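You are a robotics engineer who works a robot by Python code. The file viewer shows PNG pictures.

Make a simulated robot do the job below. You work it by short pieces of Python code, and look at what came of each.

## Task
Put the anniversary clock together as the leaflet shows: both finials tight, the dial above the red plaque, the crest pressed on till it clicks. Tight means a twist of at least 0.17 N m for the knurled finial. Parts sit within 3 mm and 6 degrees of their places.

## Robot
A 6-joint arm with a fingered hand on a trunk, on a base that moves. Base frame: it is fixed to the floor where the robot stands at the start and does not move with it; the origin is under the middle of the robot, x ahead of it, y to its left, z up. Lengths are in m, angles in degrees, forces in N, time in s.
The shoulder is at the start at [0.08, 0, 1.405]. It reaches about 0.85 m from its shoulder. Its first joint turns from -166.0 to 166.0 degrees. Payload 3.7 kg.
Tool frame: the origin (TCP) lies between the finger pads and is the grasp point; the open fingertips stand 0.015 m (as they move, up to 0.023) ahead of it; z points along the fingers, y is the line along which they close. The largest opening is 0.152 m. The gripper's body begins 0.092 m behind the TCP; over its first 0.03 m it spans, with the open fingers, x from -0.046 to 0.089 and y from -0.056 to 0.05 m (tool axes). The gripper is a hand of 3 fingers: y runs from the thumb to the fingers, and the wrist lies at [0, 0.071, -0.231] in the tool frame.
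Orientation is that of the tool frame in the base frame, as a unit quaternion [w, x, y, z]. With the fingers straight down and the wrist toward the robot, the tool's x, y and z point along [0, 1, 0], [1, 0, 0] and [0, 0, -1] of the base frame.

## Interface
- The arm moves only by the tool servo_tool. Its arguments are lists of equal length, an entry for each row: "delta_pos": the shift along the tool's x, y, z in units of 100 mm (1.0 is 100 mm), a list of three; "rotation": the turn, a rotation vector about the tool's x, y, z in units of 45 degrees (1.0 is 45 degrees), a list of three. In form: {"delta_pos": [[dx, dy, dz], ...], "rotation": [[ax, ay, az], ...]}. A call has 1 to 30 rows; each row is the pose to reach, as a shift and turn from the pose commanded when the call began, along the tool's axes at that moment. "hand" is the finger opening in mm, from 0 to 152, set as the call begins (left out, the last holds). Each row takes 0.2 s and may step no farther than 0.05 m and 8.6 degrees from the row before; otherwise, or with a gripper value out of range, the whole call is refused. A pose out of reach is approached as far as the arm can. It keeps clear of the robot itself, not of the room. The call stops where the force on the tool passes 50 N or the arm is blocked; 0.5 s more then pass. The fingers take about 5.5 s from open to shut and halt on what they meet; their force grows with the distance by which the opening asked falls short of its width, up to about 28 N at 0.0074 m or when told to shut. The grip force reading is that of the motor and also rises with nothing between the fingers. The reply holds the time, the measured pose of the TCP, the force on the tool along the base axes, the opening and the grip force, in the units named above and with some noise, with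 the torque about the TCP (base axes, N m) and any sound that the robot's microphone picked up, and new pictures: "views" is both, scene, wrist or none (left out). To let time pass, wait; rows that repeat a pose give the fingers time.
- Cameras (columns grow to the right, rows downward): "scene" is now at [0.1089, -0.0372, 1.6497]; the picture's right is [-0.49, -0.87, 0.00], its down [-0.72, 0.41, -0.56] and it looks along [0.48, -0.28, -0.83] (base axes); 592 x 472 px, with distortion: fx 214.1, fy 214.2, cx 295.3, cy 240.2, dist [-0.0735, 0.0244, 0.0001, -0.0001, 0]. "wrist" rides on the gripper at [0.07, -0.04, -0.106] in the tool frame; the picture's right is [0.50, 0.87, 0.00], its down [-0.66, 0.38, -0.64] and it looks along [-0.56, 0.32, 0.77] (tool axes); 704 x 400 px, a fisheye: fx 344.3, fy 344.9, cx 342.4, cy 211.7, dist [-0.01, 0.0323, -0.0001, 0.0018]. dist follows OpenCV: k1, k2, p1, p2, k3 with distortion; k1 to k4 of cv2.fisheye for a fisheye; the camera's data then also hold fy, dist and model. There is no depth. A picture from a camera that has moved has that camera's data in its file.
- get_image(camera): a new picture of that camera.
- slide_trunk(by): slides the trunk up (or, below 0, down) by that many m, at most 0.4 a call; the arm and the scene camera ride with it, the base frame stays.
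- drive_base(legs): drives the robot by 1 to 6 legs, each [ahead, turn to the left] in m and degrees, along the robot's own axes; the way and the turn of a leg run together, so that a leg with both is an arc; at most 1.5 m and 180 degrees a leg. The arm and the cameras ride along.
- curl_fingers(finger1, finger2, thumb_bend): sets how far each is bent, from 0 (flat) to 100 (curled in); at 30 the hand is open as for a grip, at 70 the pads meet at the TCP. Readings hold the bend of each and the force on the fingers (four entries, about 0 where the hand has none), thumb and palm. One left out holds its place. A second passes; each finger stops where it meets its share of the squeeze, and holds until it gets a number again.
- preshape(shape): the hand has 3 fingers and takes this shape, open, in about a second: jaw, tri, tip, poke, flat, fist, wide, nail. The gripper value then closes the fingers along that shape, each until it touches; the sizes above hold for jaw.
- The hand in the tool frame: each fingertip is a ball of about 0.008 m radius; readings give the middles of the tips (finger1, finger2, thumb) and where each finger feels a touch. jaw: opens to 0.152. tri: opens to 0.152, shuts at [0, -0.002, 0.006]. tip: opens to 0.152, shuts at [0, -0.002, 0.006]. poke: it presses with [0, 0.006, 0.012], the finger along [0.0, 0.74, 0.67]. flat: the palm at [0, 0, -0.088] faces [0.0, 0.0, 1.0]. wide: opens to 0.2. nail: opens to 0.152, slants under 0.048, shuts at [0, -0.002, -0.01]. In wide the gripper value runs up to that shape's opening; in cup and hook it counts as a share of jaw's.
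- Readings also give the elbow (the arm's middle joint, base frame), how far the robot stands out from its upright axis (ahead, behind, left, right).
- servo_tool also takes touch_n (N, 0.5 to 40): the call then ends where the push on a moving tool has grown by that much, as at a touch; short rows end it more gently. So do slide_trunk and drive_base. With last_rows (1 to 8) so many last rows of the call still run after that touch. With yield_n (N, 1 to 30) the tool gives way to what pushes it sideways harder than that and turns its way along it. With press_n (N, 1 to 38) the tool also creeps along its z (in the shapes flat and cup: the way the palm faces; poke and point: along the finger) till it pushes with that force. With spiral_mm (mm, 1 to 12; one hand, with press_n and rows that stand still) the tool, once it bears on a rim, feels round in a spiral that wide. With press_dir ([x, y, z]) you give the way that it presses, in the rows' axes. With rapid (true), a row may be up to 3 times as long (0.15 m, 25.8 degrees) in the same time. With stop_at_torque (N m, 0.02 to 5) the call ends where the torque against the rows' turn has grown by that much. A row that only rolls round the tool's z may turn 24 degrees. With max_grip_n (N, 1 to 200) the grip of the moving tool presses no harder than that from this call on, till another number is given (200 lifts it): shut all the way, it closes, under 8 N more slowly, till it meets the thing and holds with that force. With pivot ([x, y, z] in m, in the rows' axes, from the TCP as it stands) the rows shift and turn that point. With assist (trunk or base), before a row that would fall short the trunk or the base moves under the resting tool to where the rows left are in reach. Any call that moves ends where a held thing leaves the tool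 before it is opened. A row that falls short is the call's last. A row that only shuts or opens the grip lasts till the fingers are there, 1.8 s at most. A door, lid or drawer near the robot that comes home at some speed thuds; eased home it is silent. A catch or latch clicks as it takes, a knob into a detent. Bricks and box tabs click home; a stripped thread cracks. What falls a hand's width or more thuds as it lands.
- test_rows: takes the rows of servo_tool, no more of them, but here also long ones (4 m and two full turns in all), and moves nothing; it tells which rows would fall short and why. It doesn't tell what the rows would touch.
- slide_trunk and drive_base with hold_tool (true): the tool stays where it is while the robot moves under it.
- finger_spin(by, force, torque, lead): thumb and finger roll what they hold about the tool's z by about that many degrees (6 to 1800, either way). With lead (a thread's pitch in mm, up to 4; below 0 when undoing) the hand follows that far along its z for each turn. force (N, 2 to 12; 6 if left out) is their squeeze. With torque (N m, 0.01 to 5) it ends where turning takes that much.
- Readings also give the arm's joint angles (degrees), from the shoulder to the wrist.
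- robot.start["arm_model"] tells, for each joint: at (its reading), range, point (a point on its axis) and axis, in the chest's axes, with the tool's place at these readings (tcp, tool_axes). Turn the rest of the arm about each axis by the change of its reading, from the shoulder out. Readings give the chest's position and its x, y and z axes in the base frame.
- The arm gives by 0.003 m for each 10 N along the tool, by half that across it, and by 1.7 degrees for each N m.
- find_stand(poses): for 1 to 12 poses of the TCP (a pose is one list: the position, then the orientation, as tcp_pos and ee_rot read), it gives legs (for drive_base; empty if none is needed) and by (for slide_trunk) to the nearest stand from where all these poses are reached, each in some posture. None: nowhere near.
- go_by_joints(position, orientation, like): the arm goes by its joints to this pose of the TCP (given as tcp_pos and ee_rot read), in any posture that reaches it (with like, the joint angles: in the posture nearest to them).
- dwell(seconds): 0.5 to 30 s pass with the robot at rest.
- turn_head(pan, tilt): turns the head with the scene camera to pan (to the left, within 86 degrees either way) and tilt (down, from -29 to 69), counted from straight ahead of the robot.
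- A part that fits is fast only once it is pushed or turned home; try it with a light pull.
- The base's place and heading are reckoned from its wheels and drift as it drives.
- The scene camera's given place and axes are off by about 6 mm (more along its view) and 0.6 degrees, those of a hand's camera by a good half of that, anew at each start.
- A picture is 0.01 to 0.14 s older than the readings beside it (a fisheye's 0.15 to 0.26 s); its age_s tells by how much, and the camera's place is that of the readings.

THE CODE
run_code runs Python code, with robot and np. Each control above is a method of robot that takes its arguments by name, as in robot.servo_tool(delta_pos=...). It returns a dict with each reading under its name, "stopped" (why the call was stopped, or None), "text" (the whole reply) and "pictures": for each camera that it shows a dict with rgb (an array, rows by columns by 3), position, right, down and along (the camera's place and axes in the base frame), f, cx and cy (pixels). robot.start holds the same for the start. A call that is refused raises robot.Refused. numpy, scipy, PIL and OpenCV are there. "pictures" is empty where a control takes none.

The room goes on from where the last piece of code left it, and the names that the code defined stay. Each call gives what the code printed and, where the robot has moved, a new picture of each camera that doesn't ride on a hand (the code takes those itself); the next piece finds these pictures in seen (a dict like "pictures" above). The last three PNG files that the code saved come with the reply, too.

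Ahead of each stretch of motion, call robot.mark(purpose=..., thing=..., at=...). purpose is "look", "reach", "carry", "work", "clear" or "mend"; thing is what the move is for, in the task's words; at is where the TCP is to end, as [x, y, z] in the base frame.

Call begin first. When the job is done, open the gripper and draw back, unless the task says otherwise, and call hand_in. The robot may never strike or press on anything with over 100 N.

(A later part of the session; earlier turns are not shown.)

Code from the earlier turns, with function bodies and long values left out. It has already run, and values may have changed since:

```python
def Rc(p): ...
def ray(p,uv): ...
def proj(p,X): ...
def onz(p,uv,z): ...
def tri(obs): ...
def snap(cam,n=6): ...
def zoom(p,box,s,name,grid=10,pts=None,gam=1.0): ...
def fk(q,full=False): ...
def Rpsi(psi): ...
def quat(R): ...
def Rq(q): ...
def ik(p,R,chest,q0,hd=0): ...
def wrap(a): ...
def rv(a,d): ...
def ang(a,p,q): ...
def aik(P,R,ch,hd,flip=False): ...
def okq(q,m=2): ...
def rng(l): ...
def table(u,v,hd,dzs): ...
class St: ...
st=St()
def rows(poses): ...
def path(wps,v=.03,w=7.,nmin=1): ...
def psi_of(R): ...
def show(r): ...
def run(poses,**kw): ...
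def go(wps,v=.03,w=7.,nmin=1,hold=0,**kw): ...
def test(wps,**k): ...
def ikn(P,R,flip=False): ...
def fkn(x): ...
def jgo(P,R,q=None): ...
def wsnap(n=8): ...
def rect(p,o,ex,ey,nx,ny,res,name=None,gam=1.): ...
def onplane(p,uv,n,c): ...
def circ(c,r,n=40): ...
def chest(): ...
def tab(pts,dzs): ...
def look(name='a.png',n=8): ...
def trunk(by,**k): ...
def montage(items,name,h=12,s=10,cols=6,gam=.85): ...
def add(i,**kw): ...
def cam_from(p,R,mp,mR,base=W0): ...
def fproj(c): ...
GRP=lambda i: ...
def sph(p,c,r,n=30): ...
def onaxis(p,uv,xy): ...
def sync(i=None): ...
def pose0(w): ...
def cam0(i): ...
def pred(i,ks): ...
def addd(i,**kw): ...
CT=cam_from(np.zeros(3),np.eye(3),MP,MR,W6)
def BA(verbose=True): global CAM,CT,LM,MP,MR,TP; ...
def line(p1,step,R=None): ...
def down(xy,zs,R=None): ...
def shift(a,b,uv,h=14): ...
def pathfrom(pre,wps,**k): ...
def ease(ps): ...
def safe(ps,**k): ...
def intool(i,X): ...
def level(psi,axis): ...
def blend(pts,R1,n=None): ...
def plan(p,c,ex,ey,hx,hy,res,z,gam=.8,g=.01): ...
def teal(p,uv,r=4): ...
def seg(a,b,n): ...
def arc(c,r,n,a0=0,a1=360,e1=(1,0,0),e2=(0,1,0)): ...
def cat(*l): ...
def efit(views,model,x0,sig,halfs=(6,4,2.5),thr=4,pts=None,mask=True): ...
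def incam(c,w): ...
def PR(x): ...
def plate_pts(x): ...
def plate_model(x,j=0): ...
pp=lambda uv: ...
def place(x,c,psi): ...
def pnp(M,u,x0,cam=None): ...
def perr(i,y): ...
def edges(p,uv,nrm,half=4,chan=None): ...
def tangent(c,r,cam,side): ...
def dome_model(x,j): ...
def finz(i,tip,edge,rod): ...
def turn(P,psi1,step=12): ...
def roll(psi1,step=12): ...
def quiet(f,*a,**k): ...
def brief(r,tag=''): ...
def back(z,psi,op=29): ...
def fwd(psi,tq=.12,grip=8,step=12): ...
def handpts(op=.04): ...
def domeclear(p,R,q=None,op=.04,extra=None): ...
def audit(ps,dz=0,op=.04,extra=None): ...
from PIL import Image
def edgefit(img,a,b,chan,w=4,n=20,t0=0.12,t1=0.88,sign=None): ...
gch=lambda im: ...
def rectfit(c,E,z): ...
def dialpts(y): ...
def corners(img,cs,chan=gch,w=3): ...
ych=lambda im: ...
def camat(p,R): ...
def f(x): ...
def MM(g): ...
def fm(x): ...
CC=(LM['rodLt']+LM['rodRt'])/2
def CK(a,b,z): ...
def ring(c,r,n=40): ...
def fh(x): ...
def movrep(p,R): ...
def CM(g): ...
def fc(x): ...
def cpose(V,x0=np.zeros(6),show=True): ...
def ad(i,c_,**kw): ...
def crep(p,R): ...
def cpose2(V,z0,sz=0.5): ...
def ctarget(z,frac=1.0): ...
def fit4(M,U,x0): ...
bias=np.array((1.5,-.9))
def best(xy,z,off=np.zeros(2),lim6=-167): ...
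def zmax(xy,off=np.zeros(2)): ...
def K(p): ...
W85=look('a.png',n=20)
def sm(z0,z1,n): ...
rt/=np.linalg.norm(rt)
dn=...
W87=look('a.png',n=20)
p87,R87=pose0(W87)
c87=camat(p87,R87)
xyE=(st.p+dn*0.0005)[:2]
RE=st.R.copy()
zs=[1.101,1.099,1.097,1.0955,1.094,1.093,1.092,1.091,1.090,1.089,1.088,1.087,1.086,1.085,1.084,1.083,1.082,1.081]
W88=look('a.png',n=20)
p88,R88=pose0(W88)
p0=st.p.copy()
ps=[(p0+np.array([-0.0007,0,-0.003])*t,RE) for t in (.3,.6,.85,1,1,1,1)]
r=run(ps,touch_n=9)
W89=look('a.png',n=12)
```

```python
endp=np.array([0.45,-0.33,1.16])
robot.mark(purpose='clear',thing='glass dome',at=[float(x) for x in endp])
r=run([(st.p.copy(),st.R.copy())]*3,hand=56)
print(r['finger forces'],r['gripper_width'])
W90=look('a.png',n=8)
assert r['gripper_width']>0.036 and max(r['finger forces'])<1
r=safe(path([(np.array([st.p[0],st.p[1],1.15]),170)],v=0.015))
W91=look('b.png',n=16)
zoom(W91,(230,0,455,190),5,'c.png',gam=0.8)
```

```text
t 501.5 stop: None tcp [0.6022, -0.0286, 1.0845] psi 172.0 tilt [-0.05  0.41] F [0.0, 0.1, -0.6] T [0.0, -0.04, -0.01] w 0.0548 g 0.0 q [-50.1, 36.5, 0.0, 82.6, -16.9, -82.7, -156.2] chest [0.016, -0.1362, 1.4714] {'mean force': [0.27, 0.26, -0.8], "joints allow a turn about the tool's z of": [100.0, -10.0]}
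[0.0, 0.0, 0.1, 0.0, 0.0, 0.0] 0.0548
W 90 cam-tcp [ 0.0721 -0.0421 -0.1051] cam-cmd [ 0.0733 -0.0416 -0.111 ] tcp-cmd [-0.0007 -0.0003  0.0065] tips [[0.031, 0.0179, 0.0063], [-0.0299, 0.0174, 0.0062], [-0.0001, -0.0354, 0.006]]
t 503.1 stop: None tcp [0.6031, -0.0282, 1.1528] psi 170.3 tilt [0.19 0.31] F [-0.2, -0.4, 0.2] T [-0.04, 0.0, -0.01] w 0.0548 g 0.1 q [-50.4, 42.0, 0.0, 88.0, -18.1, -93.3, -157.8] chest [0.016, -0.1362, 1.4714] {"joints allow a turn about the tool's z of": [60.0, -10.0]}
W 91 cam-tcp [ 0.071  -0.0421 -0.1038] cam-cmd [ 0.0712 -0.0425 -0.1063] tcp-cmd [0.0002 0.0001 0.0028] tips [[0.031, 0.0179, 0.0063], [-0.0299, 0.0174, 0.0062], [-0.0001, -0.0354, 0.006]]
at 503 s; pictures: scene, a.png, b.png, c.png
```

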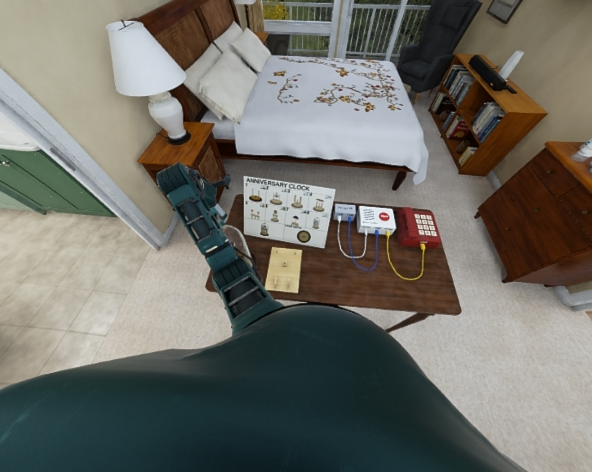

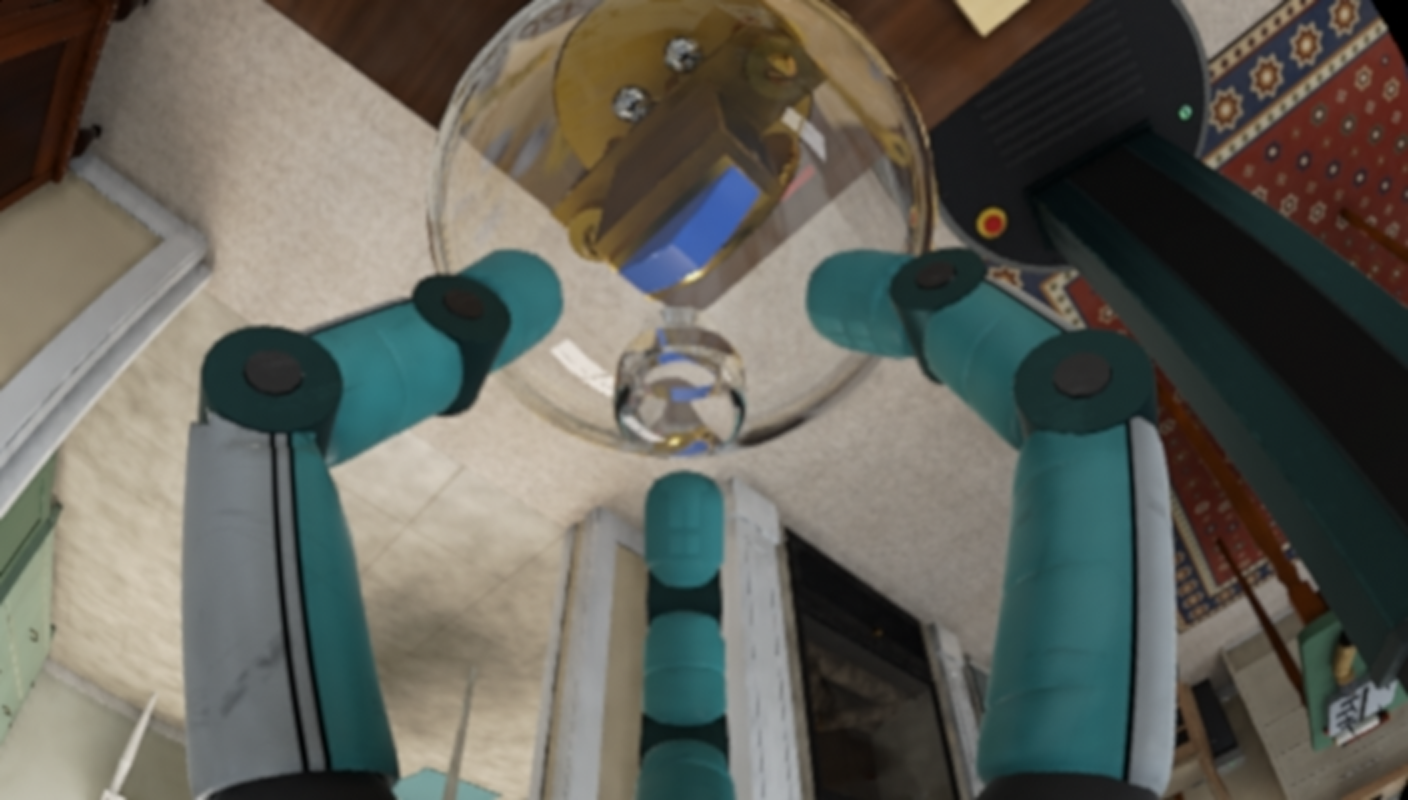

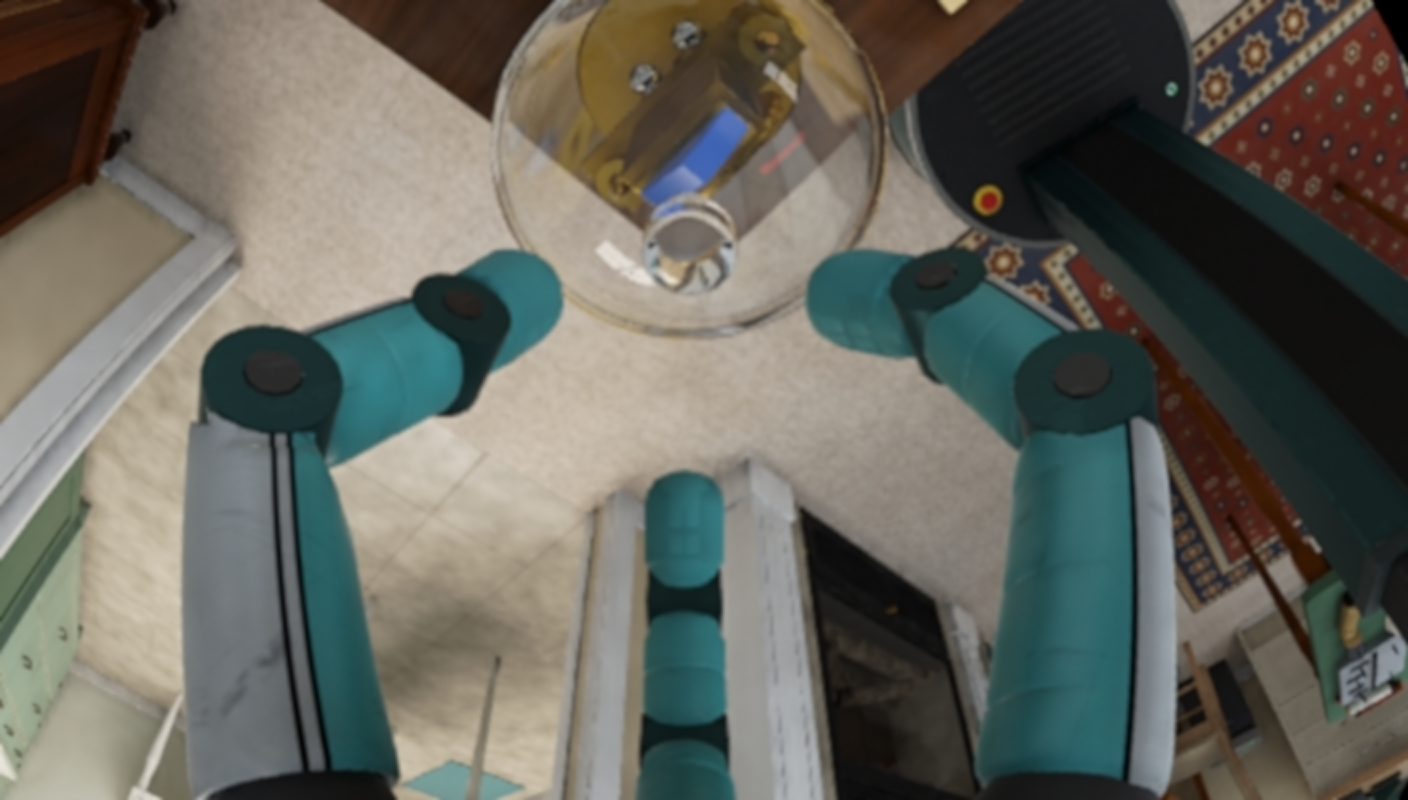

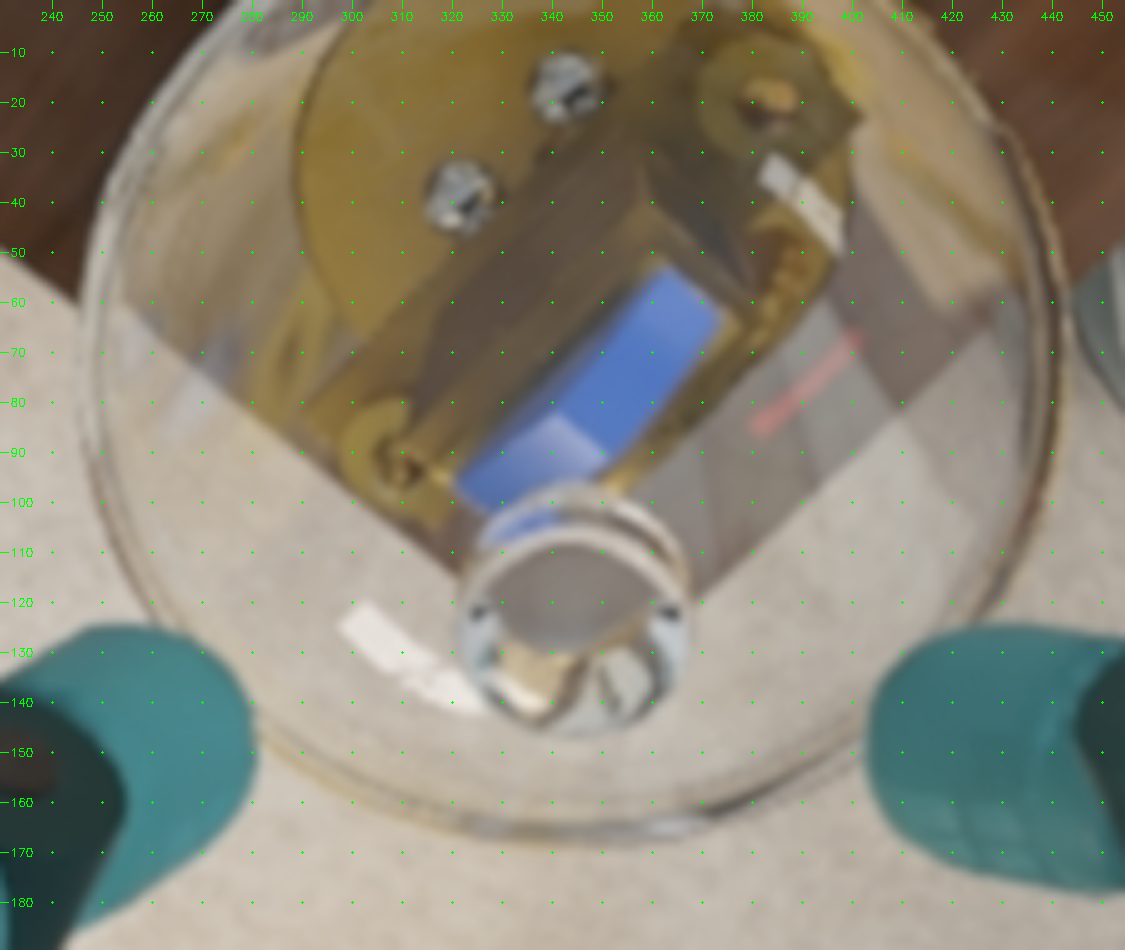

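```python
endp=np.array([0.465,-0.44,1.17])
robot.mark(purpose='clear',thing='glass dome',at=[float(x) for x in endp])
r=safe(ease(path([(np.array([.56,-.22,1.17]),145),(endp,120)],v=0.038)))
W92=look('a.png',n=20); S92=snap('scene',20)
p92,R92=pose0(W92);c92=camat(p92,R92)
zoom(W92,(335,195,460,400),5,'b.png',gam=0.75,pts=[proj(c92,X) for X in ring(CK(0,0,.804),.077,24)])
zoom(S92,(190,215,265,295),12,'c.png',gam=0.8,pts=[proj(S92,CK(0,0,1.082))-bias])
for z in (1.080,1.082,1.084):
    X=onz(camat(*pose0(W91)),(344.3,123),z);print(((X-CC)*1000).round(1))
```

```text
t 506.1 stop: None tcp [0.4668, -0.4404, 1.1689] psi 119.8 tilt [-0.03  0.11] F [0.2, 0.4, -0.2] T [0.0, 0.02, -0.02] w 0.0548 g 0.0 q [-0.7, 34.2, 0.0, 110.0, -19.5, -107.3, -162.2] chest [0.0161, -0.136, 1.4714] {"joints allow a turn about the tool's z of": [30.0, -10.0]}
W 92 cam-tcp [ 0.0707 -0.0407 -0.1067] cam-cmd [ 0.0696 -0.0419 -0.1055] tcp-cmd [ 0.0018 -0.0004 -0.0011] tips [[0.031, 0.0179, 0.0063], [-0.0299, 0.0174, 0.0062], [-0.0001, -0.0354, 0.006]]
[ -1.1   2.8 149. ]
[ -0.8   1.9 151. ]
[ -0.5   1.  153. ]
at 506 s; pictures: scene, a.png, b.png, c.png
```

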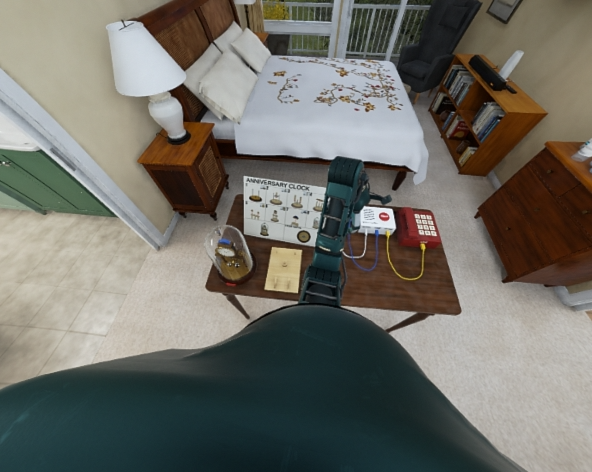

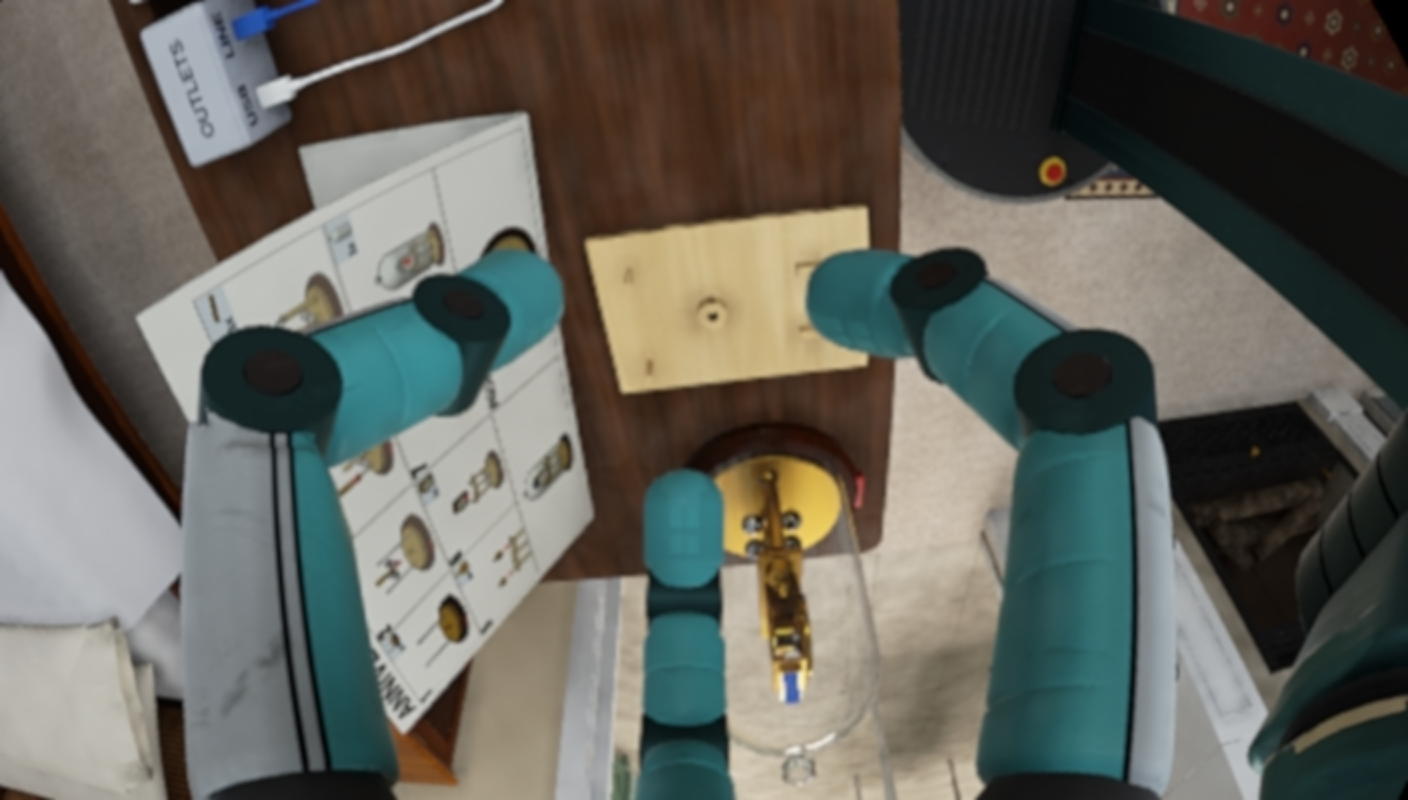

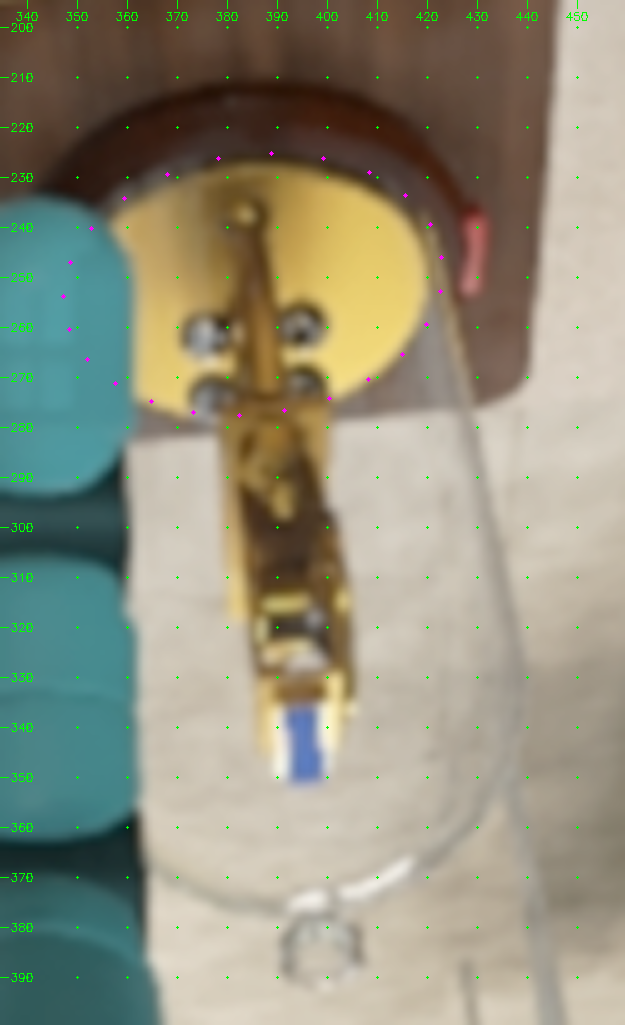

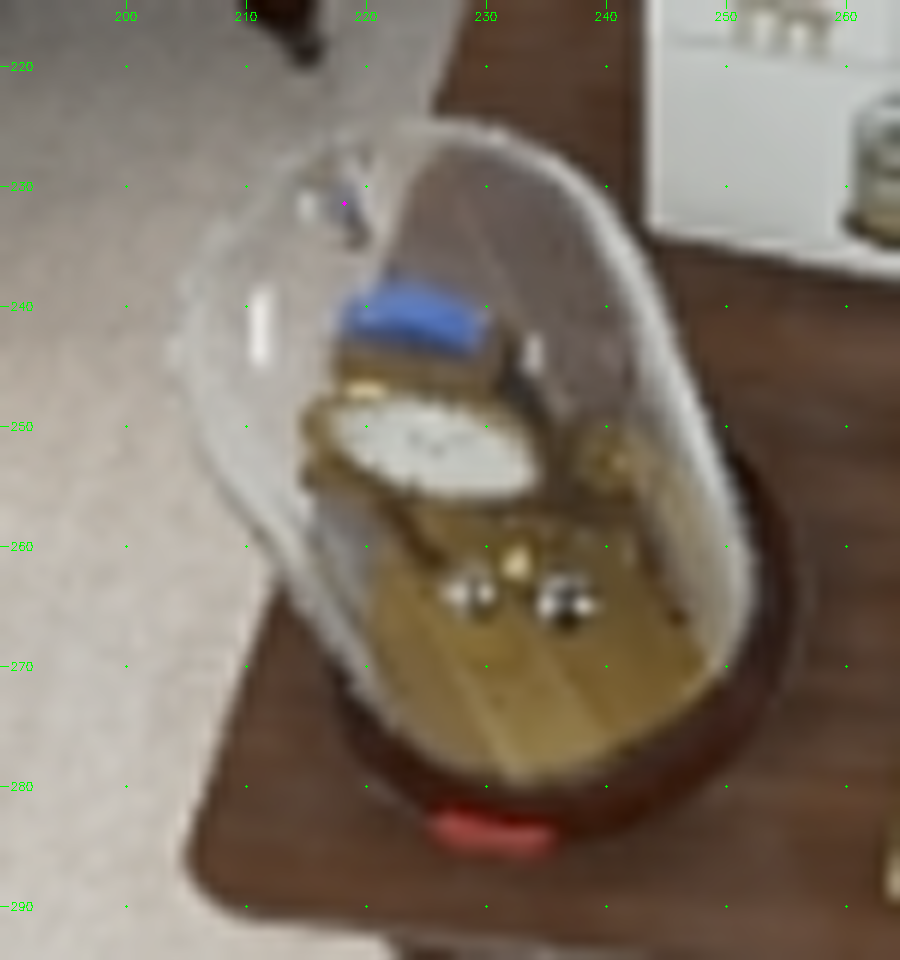

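```python
X,res=tri([(camat(*pose0(W91)),(344.3,123)),(c92,(398.8,384.5))]);print('knob off axis mm',((X-CC)[:2]*1000).round(1),X[2],res)
for k,uv in dict(trayBL=(311,197),trayFL=(434,182.5),trayBR=(292,119.5),trayFR=(433.5,102.5),leafBL=(297,259),leafBR=(263.5,55.5),pb2=(375.5,261.5),pb3=(395,260)).items():
    print(k,(np.array(uv)-proj(c92,LM[k])).round(1))
Image.fromarray(S92['rgb'][160:330,190:470]).resize((1400,850),Image.LANCZOS).save('a.png')
```

```text
knob off axis mm [0.7 1.2] 1.081223733867649 [1.9, 1.9]
trayBL [-0.6 -0.1]
trayFL [-0.5 -0.4]
trayBR [-0.8 -1.4]
trayFR [-0.8 -2. ]
leafBL [-0.7  0.2]
leafBR [-2.8 -3.1]
pb2 [-1.6 -1.1]
pb3 [-1.6 -0.7]
at 506 s; pictures: a.png
```

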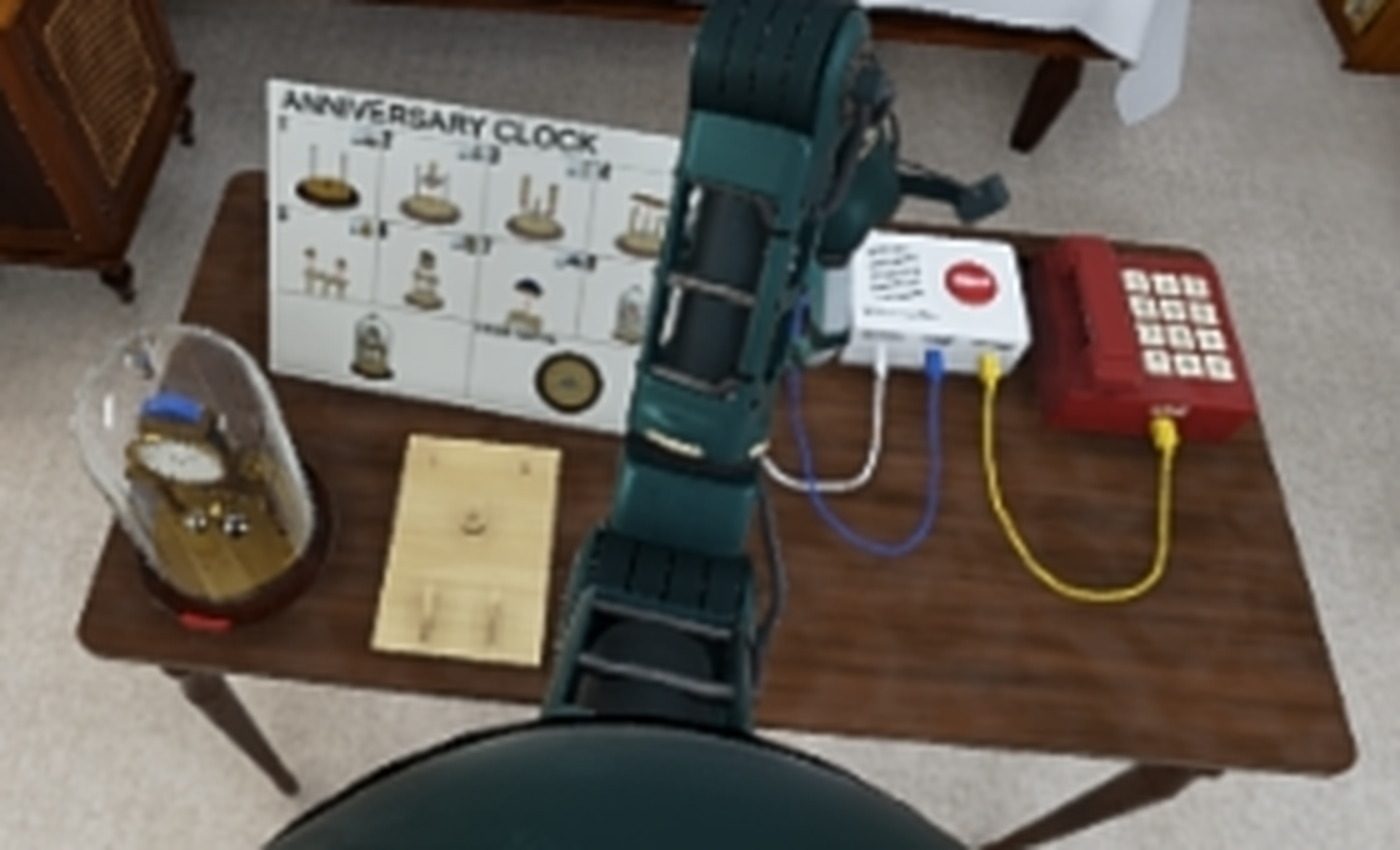

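Request:
hand_in()

```text
Handed in.
```

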